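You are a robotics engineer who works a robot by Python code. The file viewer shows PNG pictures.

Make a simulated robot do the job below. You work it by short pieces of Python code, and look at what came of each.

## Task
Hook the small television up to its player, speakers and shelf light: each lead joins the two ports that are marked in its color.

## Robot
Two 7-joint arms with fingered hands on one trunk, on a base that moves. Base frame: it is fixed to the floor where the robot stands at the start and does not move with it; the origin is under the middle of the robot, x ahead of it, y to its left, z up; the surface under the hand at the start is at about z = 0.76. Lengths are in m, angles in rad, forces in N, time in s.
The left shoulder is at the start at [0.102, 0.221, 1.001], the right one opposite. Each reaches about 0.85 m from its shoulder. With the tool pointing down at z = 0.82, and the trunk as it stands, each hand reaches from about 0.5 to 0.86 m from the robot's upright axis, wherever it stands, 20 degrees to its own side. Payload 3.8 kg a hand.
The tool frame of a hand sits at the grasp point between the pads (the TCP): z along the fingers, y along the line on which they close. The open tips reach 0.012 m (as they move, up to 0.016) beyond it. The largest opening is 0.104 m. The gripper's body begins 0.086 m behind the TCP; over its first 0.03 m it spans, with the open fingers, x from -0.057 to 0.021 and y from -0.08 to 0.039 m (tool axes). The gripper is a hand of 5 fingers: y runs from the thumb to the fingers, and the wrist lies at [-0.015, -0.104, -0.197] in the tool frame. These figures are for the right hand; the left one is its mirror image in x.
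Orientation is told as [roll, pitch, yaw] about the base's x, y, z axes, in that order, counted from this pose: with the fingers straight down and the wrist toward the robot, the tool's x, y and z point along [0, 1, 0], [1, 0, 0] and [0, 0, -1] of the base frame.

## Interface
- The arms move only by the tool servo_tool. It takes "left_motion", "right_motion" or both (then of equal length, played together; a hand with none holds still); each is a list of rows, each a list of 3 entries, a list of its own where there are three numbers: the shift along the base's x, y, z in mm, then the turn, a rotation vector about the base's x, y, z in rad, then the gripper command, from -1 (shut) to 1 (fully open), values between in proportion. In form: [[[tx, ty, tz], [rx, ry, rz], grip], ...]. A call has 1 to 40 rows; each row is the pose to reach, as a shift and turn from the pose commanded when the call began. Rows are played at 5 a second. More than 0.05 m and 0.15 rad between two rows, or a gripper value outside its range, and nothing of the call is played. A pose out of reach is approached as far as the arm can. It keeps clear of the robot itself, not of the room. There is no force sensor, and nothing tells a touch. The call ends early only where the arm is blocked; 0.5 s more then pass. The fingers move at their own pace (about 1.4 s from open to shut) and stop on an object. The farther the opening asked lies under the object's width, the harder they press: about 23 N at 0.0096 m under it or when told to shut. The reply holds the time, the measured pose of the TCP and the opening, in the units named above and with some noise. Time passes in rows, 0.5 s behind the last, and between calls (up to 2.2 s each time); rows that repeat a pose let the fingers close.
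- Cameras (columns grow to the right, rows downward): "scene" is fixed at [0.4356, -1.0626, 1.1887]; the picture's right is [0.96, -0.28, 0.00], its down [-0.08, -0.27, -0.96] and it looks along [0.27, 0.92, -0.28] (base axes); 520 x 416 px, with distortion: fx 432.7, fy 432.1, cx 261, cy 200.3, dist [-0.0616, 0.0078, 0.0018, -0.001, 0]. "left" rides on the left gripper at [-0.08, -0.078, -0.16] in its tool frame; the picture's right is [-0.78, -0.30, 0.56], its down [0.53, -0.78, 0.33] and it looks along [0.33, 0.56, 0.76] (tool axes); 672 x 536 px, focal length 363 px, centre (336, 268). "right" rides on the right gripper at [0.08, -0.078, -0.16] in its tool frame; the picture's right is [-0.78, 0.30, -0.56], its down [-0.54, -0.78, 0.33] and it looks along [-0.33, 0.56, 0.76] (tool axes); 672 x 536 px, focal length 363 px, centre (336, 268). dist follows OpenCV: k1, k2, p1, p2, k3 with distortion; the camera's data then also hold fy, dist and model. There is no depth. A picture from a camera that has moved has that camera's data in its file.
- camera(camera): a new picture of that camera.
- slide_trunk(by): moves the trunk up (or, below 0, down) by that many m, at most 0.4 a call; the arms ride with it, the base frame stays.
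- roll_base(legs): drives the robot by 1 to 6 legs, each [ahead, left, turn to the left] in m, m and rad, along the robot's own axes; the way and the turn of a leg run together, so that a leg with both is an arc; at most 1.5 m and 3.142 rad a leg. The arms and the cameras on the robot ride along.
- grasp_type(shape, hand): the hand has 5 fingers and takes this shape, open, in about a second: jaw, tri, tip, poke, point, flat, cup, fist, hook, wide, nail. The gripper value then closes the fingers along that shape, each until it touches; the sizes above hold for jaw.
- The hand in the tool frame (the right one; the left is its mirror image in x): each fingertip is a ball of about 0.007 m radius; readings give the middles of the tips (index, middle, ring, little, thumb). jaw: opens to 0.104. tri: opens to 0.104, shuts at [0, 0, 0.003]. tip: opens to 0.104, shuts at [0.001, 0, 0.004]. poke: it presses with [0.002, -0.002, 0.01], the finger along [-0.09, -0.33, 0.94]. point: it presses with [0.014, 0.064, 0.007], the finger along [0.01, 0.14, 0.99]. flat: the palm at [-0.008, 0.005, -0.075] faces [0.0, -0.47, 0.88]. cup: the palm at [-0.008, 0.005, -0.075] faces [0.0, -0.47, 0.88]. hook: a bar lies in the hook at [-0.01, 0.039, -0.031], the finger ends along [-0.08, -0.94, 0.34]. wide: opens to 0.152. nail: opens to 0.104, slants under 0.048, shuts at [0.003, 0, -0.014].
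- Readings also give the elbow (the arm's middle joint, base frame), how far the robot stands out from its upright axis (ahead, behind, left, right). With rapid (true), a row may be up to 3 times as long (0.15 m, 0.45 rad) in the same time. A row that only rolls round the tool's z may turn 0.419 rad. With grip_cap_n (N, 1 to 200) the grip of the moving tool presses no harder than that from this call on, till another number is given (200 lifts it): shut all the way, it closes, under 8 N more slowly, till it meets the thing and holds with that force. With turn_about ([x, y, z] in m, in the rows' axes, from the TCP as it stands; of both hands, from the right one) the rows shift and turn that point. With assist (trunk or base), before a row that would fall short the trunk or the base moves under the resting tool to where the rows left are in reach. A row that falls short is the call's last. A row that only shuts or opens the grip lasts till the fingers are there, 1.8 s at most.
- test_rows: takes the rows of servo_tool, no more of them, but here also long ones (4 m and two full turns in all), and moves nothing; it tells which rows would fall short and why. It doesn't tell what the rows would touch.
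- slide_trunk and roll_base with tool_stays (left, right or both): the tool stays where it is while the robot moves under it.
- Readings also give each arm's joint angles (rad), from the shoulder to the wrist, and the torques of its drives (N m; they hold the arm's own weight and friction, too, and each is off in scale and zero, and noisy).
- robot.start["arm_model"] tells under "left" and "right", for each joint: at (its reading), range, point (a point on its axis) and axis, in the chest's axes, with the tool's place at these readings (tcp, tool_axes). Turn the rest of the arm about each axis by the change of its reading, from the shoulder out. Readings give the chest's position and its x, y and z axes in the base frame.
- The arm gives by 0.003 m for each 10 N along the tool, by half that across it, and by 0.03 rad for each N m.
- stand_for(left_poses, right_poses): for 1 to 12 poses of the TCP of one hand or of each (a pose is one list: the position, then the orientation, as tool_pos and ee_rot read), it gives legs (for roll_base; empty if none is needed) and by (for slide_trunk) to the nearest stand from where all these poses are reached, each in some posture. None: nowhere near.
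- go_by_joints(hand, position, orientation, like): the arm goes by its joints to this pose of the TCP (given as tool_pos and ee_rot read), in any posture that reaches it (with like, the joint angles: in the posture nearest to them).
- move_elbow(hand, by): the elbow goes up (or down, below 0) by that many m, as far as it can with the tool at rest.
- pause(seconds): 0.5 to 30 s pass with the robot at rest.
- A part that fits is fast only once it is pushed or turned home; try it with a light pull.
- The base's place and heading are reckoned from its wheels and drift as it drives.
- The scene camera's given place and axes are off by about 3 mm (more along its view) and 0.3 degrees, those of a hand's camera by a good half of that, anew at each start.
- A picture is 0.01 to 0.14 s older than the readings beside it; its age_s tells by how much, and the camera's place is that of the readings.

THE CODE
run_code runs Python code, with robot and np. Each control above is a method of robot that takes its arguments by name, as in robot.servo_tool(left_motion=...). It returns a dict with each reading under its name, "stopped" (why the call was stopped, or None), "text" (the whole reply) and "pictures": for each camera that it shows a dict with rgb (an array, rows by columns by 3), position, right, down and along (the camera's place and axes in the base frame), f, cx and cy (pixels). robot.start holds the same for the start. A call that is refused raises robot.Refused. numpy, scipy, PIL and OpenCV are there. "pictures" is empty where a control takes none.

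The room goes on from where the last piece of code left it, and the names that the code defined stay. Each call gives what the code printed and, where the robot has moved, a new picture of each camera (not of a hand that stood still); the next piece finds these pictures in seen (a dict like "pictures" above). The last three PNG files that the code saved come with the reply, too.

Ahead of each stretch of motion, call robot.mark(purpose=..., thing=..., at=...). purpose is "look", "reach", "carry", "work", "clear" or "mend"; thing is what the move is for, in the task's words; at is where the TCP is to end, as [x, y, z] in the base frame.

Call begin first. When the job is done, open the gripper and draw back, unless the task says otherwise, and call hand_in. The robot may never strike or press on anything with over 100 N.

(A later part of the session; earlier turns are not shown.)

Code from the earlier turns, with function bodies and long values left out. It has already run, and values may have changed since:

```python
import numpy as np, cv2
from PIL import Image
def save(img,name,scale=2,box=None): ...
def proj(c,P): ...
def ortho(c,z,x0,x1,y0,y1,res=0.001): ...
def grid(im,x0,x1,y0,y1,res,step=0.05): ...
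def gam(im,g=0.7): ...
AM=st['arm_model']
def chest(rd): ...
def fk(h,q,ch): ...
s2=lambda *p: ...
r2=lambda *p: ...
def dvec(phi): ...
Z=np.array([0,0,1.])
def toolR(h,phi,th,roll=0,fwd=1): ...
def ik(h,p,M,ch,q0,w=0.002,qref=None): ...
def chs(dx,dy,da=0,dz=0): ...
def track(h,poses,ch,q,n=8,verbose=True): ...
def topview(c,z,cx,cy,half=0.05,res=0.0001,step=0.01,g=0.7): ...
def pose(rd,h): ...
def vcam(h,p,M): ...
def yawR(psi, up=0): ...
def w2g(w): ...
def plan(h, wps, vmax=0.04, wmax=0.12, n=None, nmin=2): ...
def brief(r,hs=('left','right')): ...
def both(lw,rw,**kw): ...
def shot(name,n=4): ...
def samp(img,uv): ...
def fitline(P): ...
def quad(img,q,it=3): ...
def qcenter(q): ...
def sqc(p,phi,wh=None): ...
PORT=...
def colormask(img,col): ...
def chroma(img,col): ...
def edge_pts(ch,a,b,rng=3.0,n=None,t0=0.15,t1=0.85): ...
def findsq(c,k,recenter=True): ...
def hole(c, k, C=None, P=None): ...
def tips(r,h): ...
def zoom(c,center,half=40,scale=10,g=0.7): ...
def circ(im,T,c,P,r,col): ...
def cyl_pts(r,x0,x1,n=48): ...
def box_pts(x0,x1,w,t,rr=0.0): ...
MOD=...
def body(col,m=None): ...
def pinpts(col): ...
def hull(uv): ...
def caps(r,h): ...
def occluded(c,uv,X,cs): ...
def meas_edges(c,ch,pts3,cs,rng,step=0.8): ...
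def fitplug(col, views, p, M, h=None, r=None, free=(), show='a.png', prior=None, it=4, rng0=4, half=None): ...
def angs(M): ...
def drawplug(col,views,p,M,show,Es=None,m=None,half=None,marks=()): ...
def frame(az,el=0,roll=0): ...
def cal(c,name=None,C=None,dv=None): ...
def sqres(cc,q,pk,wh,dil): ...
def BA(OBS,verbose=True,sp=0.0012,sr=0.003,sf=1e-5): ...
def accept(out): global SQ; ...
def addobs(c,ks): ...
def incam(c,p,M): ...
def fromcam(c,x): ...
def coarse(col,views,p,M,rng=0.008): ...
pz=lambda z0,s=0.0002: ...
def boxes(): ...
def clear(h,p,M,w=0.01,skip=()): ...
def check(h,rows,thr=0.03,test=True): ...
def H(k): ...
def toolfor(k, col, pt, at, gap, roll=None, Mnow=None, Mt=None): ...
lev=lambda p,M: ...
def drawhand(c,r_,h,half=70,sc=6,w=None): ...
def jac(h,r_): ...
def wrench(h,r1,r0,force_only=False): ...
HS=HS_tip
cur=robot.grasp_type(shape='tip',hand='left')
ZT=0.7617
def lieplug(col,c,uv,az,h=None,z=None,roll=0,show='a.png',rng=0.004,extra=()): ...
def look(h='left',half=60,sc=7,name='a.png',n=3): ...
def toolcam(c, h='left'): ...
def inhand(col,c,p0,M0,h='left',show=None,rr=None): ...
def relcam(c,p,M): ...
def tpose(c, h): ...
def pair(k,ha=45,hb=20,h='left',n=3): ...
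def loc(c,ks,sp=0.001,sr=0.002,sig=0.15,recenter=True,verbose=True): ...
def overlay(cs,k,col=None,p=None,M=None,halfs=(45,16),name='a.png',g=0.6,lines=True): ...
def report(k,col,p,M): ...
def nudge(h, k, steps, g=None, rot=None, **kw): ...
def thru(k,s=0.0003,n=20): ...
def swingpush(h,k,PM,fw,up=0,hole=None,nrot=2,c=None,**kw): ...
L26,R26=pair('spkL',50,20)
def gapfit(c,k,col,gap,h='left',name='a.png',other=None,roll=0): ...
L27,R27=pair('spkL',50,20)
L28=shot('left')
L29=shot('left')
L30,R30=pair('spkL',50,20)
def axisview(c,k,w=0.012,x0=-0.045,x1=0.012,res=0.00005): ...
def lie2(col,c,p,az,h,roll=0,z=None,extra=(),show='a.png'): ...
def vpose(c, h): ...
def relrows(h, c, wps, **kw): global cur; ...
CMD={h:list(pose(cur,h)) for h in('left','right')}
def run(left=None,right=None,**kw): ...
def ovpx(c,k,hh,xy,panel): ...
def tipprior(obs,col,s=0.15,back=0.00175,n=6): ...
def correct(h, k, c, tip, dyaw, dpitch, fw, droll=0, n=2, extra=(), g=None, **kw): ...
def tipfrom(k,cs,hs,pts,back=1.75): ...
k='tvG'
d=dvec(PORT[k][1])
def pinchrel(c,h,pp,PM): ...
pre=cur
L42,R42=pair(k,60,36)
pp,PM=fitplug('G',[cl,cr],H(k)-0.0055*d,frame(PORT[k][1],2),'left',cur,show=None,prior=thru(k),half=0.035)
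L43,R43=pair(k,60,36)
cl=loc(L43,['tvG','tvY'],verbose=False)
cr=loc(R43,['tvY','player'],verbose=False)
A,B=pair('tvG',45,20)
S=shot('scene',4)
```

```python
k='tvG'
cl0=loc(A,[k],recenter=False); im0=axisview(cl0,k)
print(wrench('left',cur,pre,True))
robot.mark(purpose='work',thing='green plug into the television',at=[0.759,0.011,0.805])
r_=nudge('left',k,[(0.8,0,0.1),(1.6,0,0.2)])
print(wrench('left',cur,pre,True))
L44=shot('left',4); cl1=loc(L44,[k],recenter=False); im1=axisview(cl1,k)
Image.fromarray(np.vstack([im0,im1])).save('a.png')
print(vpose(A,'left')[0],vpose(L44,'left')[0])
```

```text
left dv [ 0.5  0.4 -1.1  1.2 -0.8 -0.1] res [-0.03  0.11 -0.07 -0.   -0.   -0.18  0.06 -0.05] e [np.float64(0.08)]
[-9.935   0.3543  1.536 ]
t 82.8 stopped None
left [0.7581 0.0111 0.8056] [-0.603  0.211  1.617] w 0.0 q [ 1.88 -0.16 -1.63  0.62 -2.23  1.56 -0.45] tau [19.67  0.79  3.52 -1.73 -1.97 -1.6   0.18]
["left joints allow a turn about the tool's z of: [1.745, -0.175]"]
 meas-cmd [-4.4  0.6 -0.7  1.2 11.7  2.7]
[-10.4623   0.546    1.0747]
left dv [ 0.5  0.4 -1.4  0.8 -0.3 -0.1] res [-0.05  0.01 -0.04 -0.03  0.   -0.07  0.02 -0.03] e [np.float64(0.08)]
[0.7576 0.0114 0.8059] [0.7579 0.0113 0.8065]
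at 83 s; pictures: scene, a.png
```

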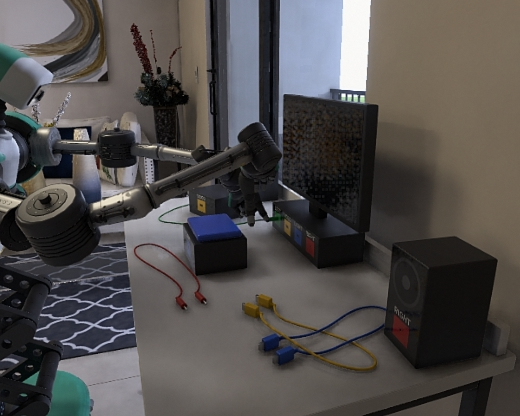

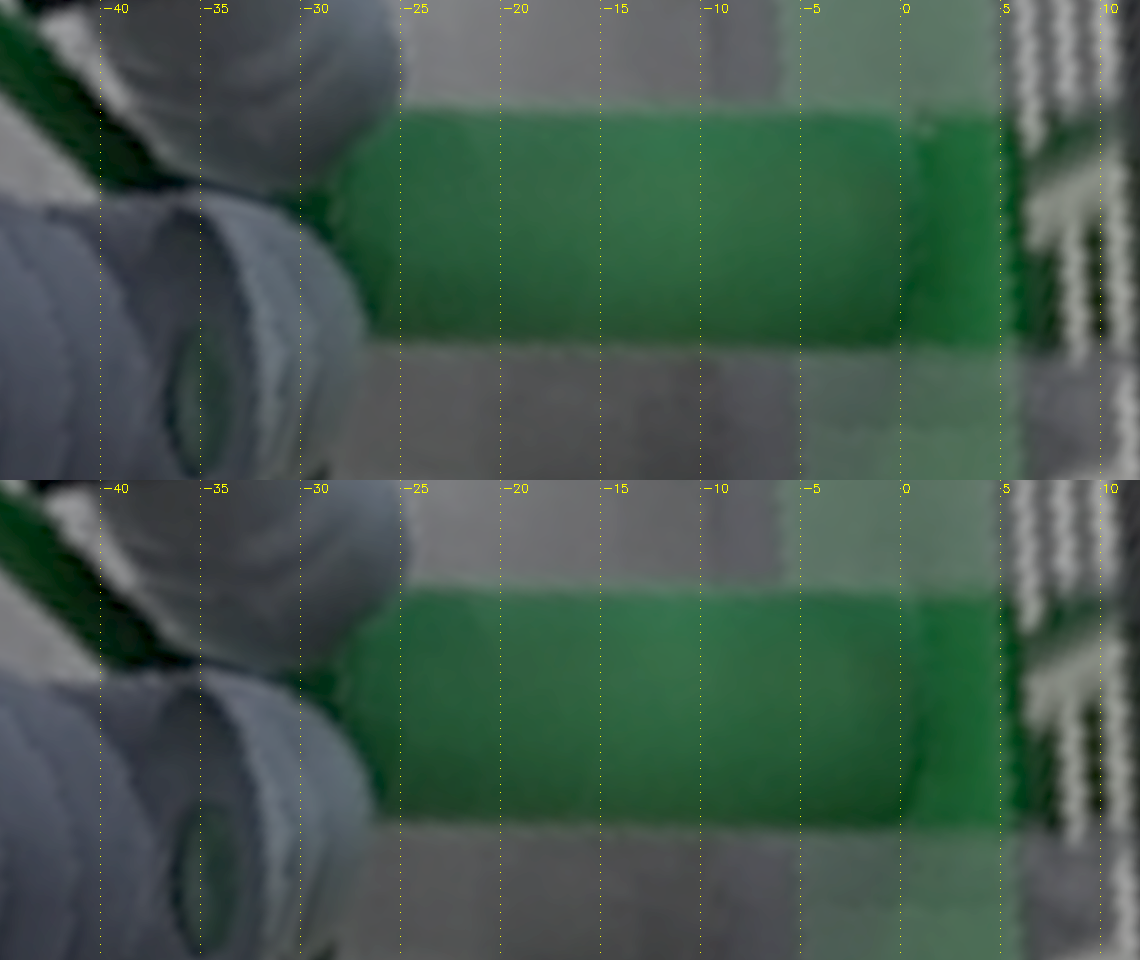

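```python
d=dvec(PORT[k][1]); u=dvec(PORT[k][1]+90)
robot.mark(purpose='clear',thing='green plug in the television',at=[0.745,0.011,0.82])
rows=[[[float(a) for a in d*f+Z*z],[0,0,0],g] for f,z,g in [(-4,0,w2g(0.010)),(-7,0,w2g(0.022)),(-10,3,w2g(0.028)),(-14,12,w2g(0.028))]]
r_=run(left=rows)
L45=shot('left',4); cl1=loc(L45,[k],recenter=False); im1=axisview(cl1,k)
pp,PM=gapfit(L45,k,'G',0.0)
Image.fromarray(im1).save('a.png')
A,B=pair('tvG',60,25)
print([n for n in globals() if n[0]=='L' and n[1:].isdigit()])
```

```text
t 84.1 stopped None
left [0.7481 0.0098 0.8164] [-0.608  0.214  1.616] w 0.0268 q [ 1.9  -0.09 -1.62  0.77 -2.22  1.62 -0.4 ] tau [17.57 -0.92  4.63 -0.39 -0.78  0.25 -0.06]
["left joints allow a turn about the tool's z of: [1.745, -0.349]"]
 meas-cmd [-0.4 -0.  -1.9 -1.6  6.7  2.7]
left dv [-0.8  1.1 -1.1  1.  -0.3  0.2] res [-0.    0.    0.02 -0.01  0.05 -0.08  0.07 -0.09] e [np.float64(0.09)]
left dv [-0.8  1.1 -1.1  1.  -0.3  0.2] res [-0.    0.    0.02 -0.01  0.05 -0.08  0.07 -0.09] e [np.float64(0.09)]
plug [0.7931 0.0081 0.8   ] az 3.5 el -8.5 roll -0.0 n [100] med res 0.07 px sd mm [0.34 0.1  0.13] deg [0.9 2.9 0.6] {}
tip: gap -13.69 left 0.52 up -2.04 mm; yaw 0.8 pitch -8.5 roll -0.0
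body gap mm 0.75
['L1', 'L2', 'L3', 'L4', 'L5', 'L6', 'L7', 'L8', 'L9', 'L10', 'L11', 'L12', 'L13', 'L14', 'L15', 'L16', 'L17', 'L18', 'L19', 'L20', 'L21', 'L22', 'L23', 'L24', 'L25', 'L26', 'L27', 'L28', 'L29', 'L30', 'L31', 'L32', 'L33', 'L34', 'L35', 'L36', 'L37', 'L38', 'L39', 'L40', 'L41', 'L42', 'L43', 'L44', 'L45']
at 84 s; pictures: scene, left, a.png, c.png
```

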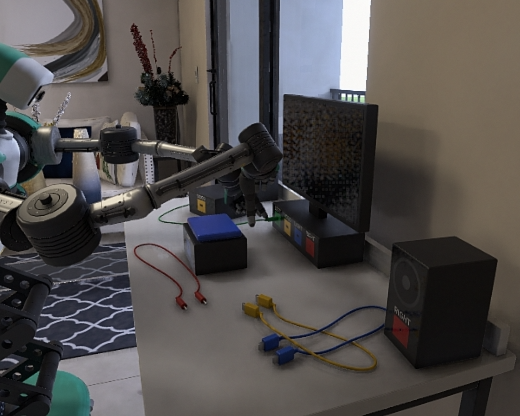

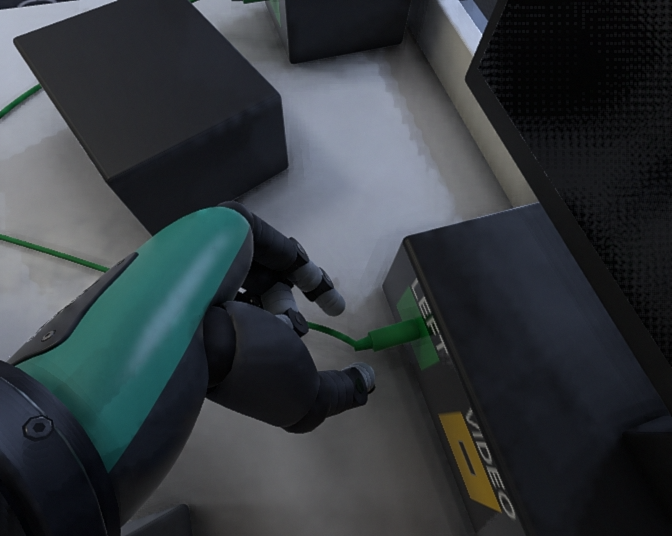

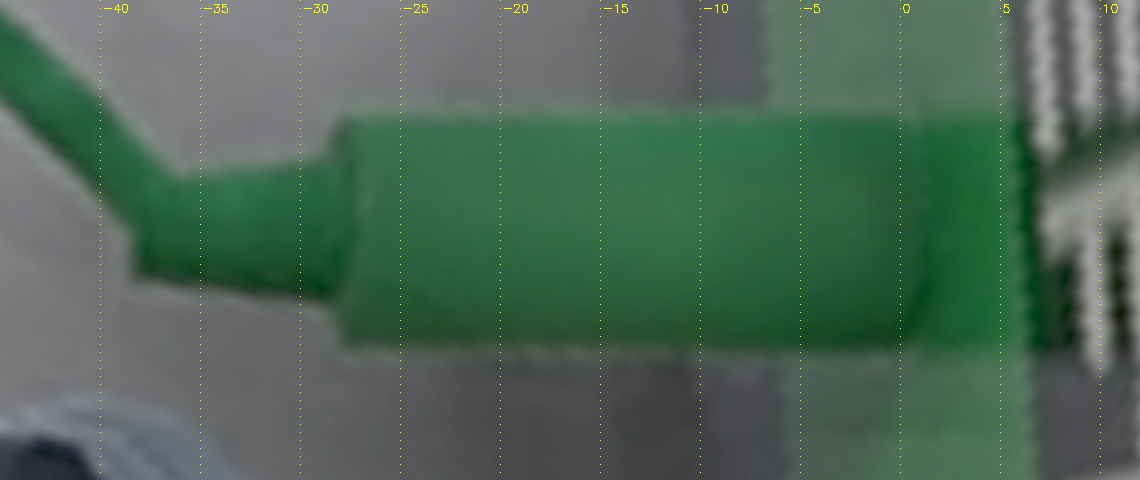

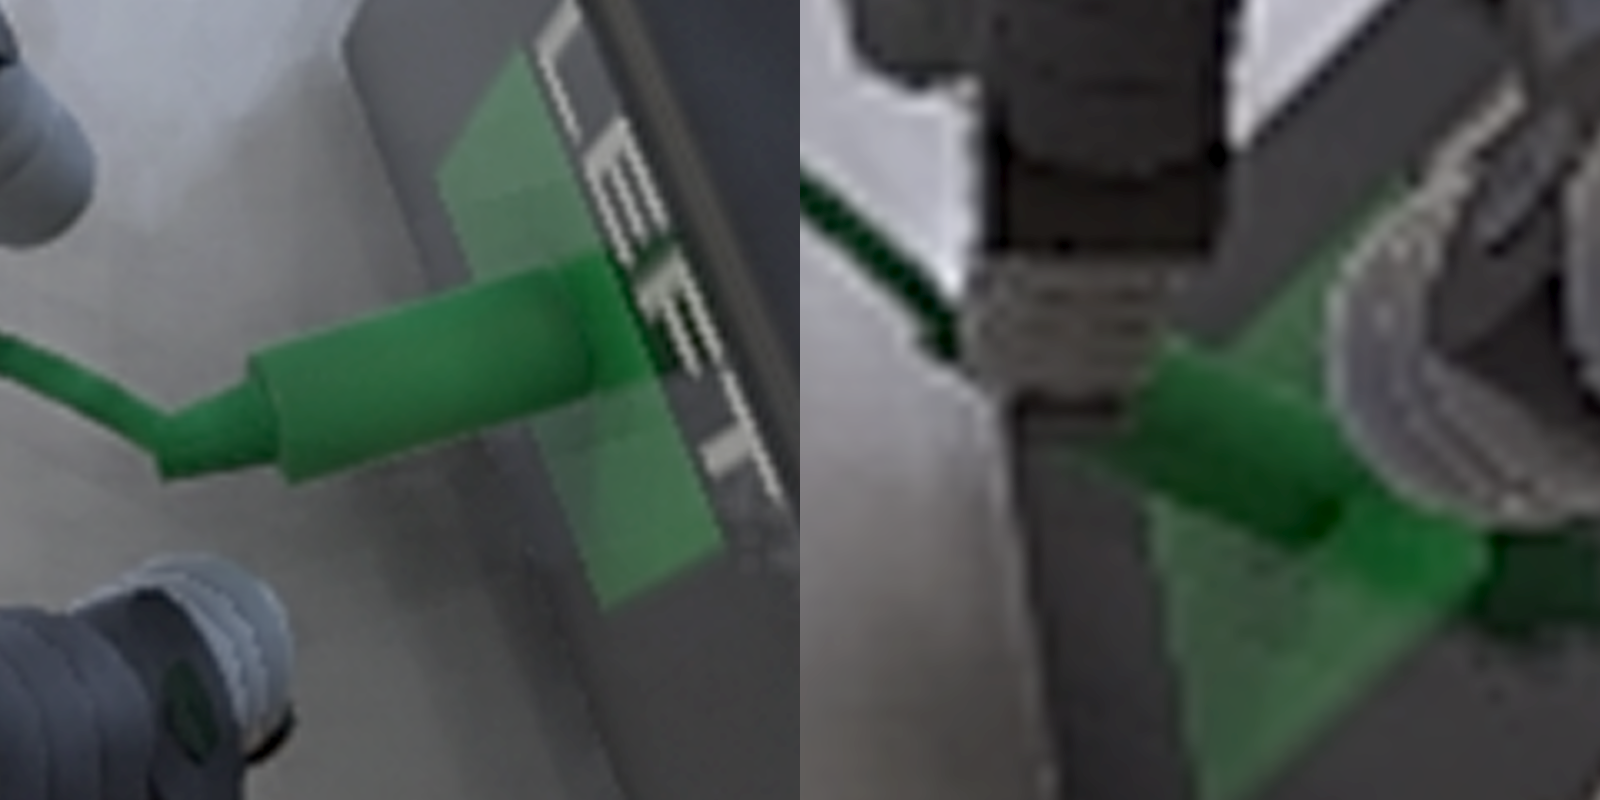

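```python
for i in range(20,46):
    c=globals()['L%d'%i]; print(i,c['cur']['clock'],np.round(vpose(c,'left')[0],4),c['cur']['left_width'],'dv' in c)
```

```text
20 42.7 [0.7567 0.3434 0.8056] 0.0266 False
21 44.3 [0.7454 0.3419 0.8014] 0.0266 False
22 46.4 [0.7402 0.3383 0.8014] 0.0065 True
23 48.1 [0.7532 0.3445 0.8113] 0.0016 False
24 50.5 [0.7265 0.3394 0.8052] 0.026 True
25 52.7 [0.7266 0.3372 0.7994] 0.0064 False
26 54.0 [0.7336 0.338  0.8003] 0.004 True
27 54.8 [0.7386 0.3369 0.8   ] 0.0016 True
28 55.7 [0.7433 0.3381 0.8008] 0.0015 True
29 56.4 [0.7411 0.3374 0.8007] 0.0015 False
30 58.6 [0.7239 0.3372 0.8243] 0.0277 True
31 62.0 [0.5017 0.0391 0.7989] 0.0239 True
32 64.5 [0.4998 0.0357 0.7728] 0.0051 True
33 66.4 [0.4995 0.0367 0.7729] 0.0203 True
34 68.3 [0.4995 0.0364 0.7726] 0.0047 True
35 69.6 [0.5033 0.0356 0.7903] 0.0057 True
36 73.0 [0.7533 0.0107 0.8036] 0.0057 True
37 73.9 [0.759  0.01   0.8063] 0.0041 True
38 75.1 [0.7647 0.011  0.8064] 0.0041 True
39 75.8 [0.7688 0.0119 0.8071] 0.0036 True
40 78.2 [0.7458 0.0072 0.7993] 0.0216 True
41 80.1 [0.746  0.0062 0.7973] 0.0 True
42 81.6 [0.7537 0.0101 0.8034] 0.0 True
43 82.4 [0.7579 0.0113 0.8049] 0.0 True
44 82.8 [0.7579 0.0113 0.8065] 0.0 True
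45 84.1 [0.7476 0.0113 0.817 ] 0.0268 True
at 84 s; pictures: none, as the robot has not moved
```

```python
c30=loc(L30,['spkL'],recenter=False)
i0=axisview(c30,'spkL'); Image.fromarray(np.vstack([i0,im1])).save('a.png')
gapfit(L30,'spkL','G',0.001)
print(c30['position']-H('spkL'), cl1['position']-H('tvG'))
a,_=zoom(L30,proj(c30,H('spkL')-0.015*dvec(4.6)),50,8); b,_=zoom(L45,proj(cl1,H('tvG')-0.015*dvec(2.6)),50,8)
Image.fromarray(np.hstack([a,b])).save('b.png')
```

```text
left dv [ 0.1 -0.6  0.3 -0.4  0.7 -1. ] res [-0.1   0.01 -0.02  0.    0.01  0.03 -0.09  0.05] e [np.float64(0.08)]
left dv [ 0.1 -0.6  0.3 -0.4  0.7 -1. ] res [-0.1   0.01 -0.02  0.    0.01  0.03 -0.09  0.05] e [np.float64(0.08)]
plug [0.7688 0.3398 0.7999] az 6.1 el -5.4 roll 0.1 n [105] med res 0.04 px sd mm [0.24 0.09 0.12] deg [0.9 3.2 1. ] {}
tip: gap -13.51 left 0.38 up -1.28 mm; yaw 1.6 pitch -5.4 roll 0.1
body gap mm 1.02
[-0.0506 -0.064   0.21  ] [-0.0682 -0.0372  0.207 ]
at 84 s; pictures: a.png, b.png
```

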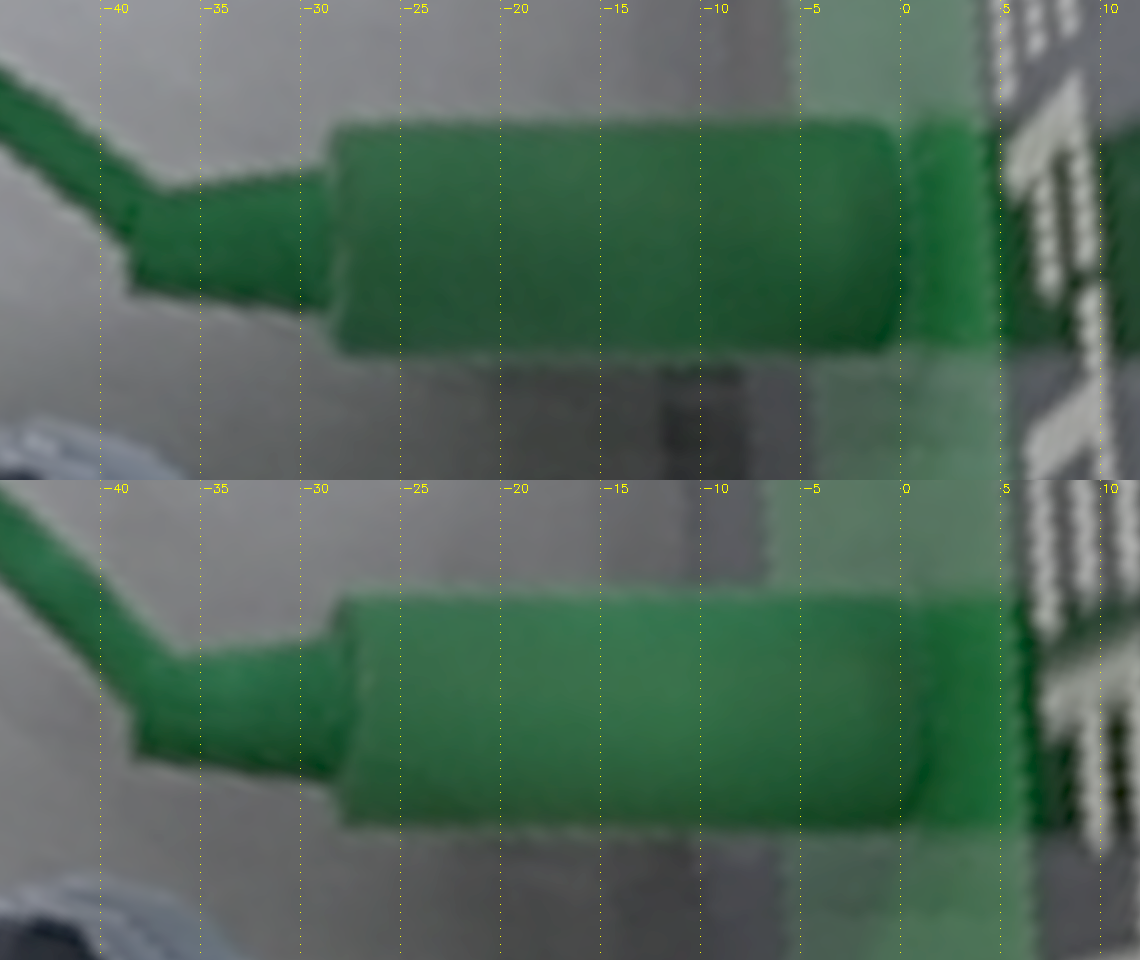

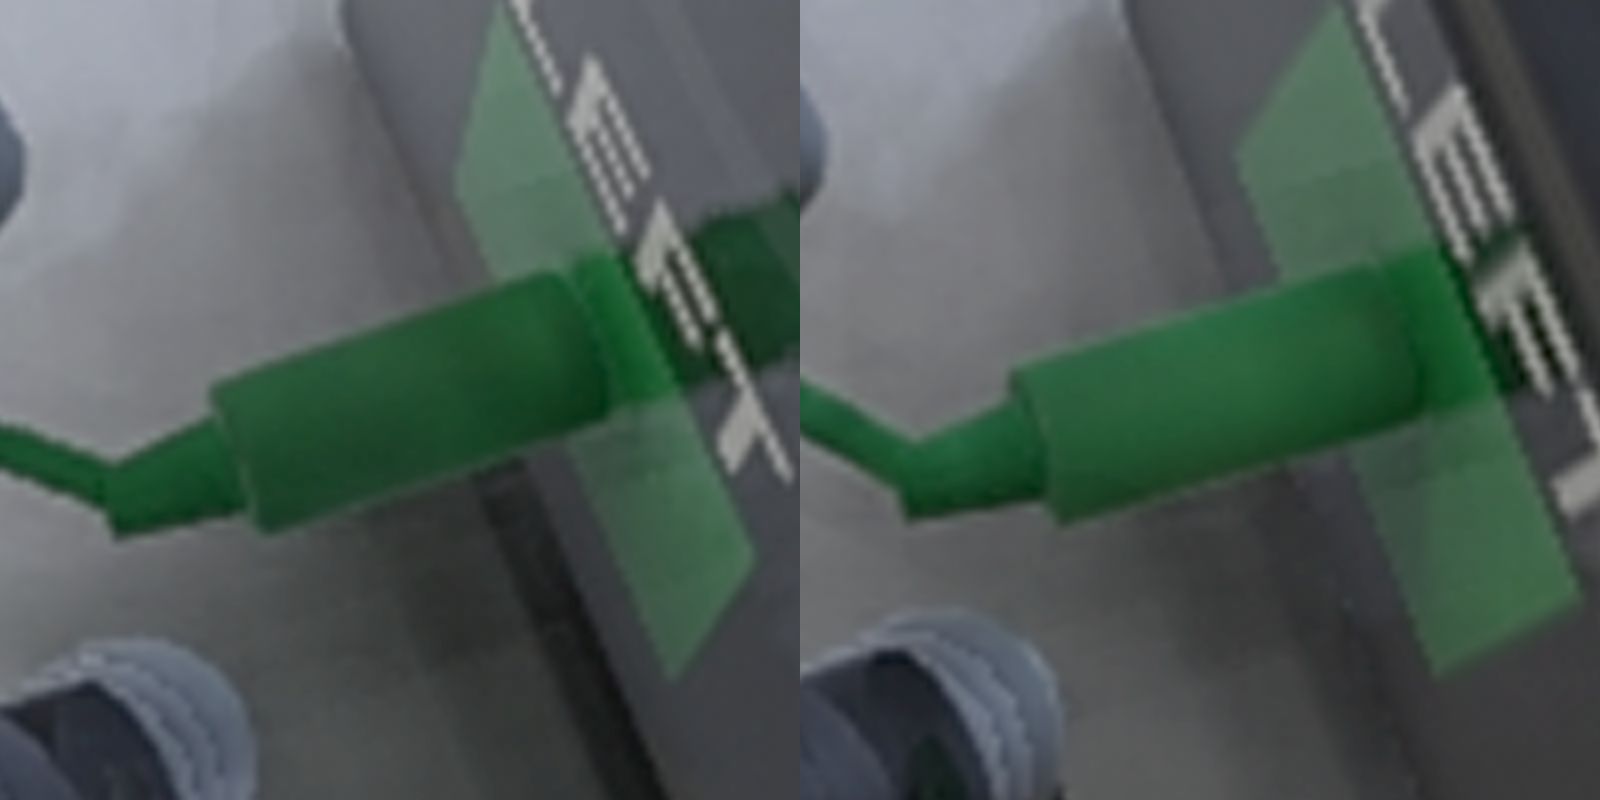

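```python
ims=[]
for c in (L26,L27,L28,L29,L30):
    cc=loc(c,['spkL'],recenter=False); ims.append(axisview(cc,'spkL',w=0.008))
Image.fromarray(np.vstack(ims)).save('a.png')
ims=[]
for c in (L42,L43,L44,L45):
    cc=loc(c,['tvG'],recenter=False); ims.append(axisview(cc,'tvG',w=0.008))
Image.fromarray(np.vstack(ims)).save('b.png')
```

```text
left dv [ 0.2  0.1  0.2  0.6  0.6 -1.6] res [ 0.    0.07 -0.21  0.02 -0.11 -0.02  0.02  0.06] e [np.float64(0.07)]
left dv [-0.8 -0.4  0.  -0.1  1.9 -1. ] res [-0.09 -0.   -0.03 -0.04 -0.01  0.02 -0.1   0.05] e [np.float64(0.08)]
left dv [-0.2 -0.1  0.5  0.  -0.3 -1.4] res [-0.17  0.12  0.04 -0.03  0.14 -0.08 -0.09  0.11] e [np.float64(0.15)]
left dv [ 0.5 -0.3 -0.2  0.1  1.4 -1. ] res [-0.08 -0.01 -0.02 -0.1  -0.03  0.03 -0.12  0.11] e [np.float64(0.11)]
left dv [ 0.1 -0.6  0.3 -0.4  0.7 -1. ] res [-0.1   0.01 -0.02  0.    0.01  0.03 -0.09  0.05] e [np.float64(0.08)]
left dv [-0.5 -0.1 -2.2 -0.3 -0.2  0.1] res [-0.05 -0.03 -0.03 -0.09  0.06 -0.07  0.13 -0.06] e [np.float64(0.07)]
left dv [ 0.6  0.5 -1.2  1.  -0.1 -0.1] res [-0.04  0.04 -0.05 -0.02 -0.03 -0.08 -0.01 -0.02] e [np.float64(0.08)]
left dv [ 0.5  0.4 -1.4  0.8 -0.3 -0.1] res [-0.05  0.01 -0.04 -0.03  0.   -0.07  0.02 -0.03] e [np.float64(0.08)]
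left dv [-0.8  1.1 -1.1  1.  -0.3  0.2] res [-0.    0.    0.02 -0.01  0.05 -0.08  0.07 -0.09] e [np.float64(0.09)]
at 84 s; pictures: a.png, b.png
```

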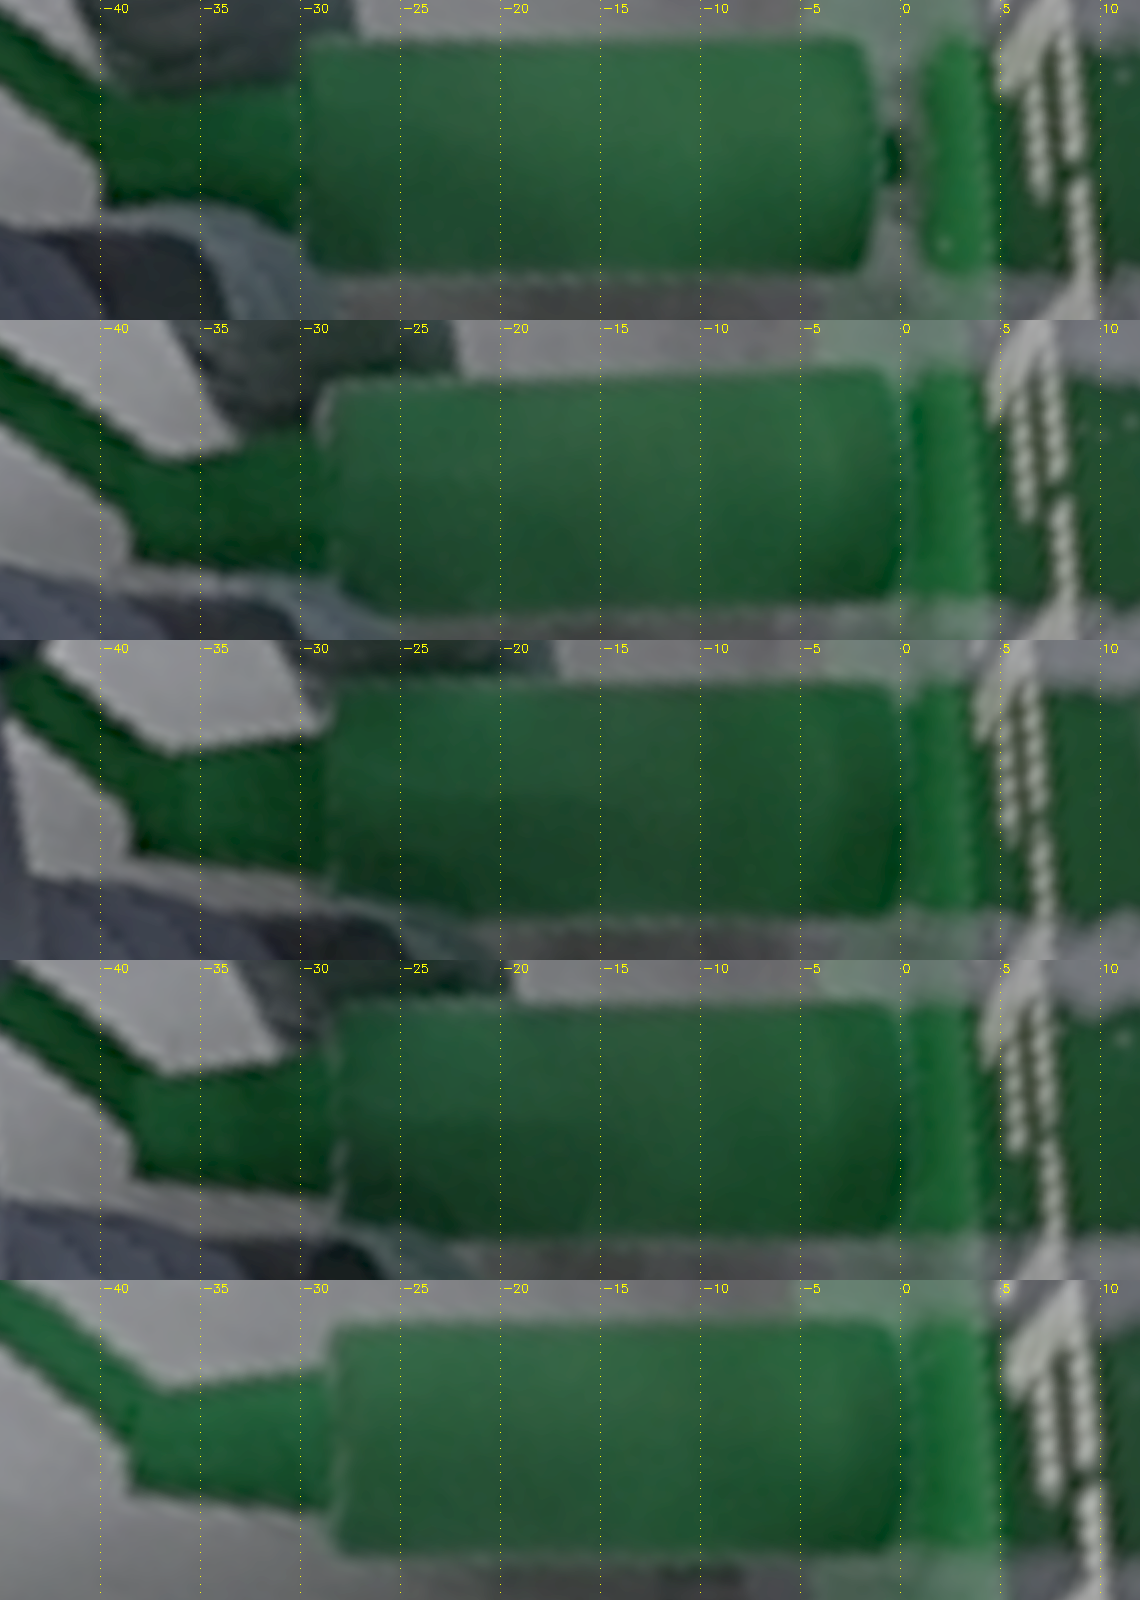

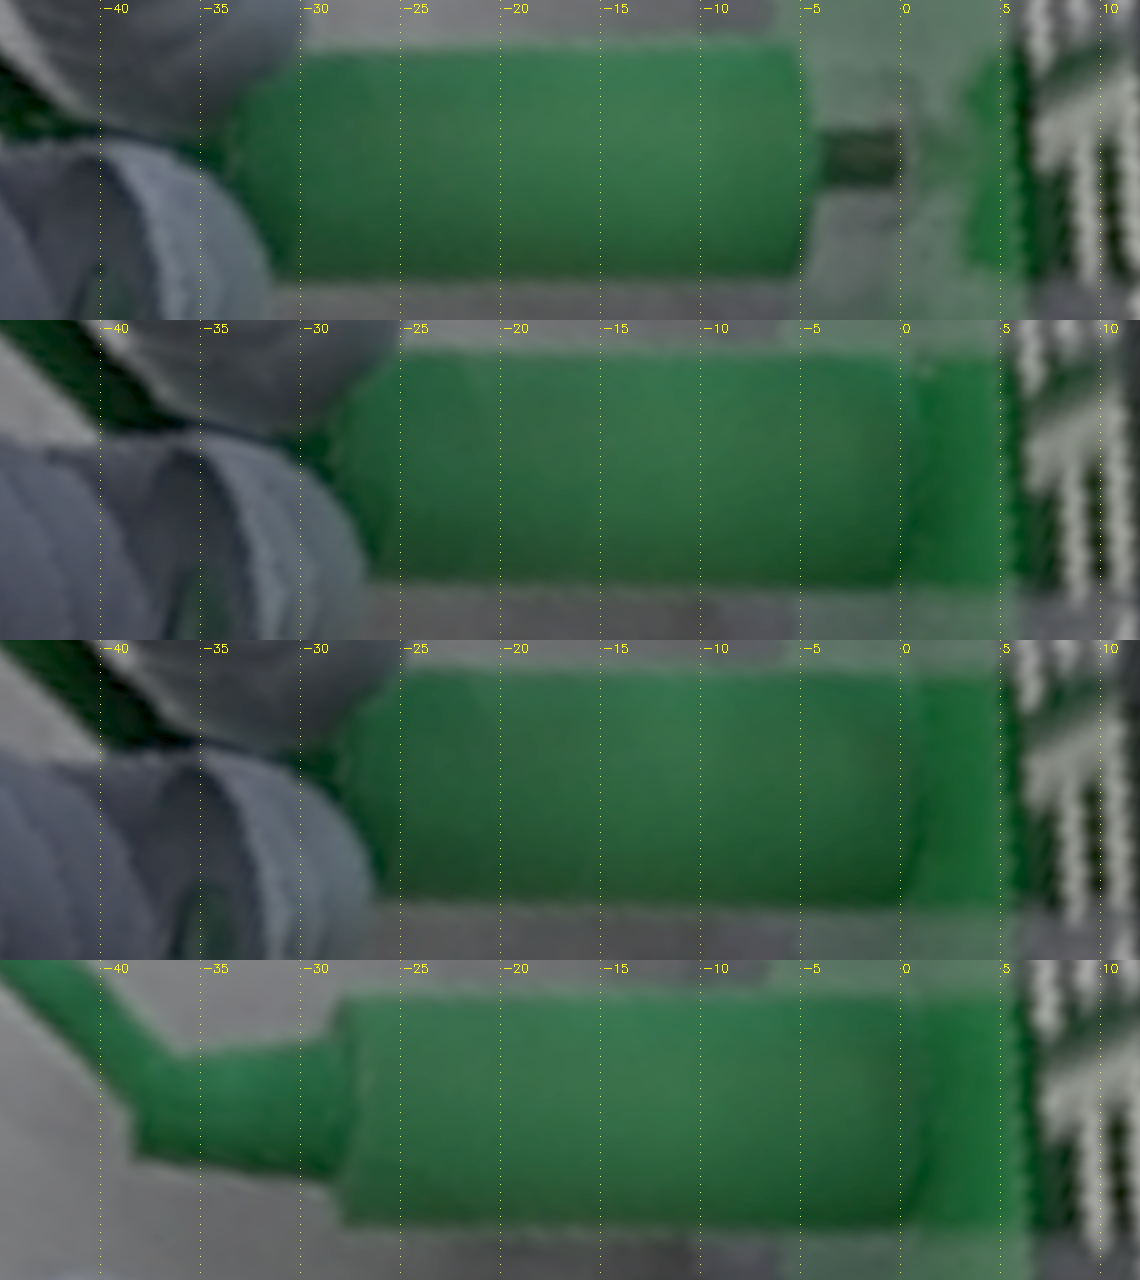

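```python
S2=shot('scene',10); sc=cal(S2)
im,T=zoom(S2,(305,335),75,10,0.7); Image.fromarray(im).save('a.png')
im=grid(gam(ortho(sc,ZT+0.004,0.36,0.96,-0.66,0.06,0.0005),0.7),0.36,0.96,-0.66,0.06,0.0005,0.05); Image.fromarray(im).save('b.png')
print(np.round(AM['left']['range'],2), np.round(AM['right']['range'],2))
R1=shot('right',3); save(gam(R1['rgb']),'c.png',1.5)
```

```text
[[-1.15  2.97]
 [-0.4   2.57]
 [-2.57  2.57]
 [ 0.03  2.51]
 [-2.86  2.86]
 [-2.01  2.01]
 [-3.    3.  ]] [[-1.15  2.97]
 [-0.4   2.57]
 [-2.57  2.57]
 [ 0.03  2.51]
 [-2.86  2.86]
 [-2.01  2.01]
 [-3.    3.  ]]
at 84 s; pictures: a.png, b.png, c.png
```

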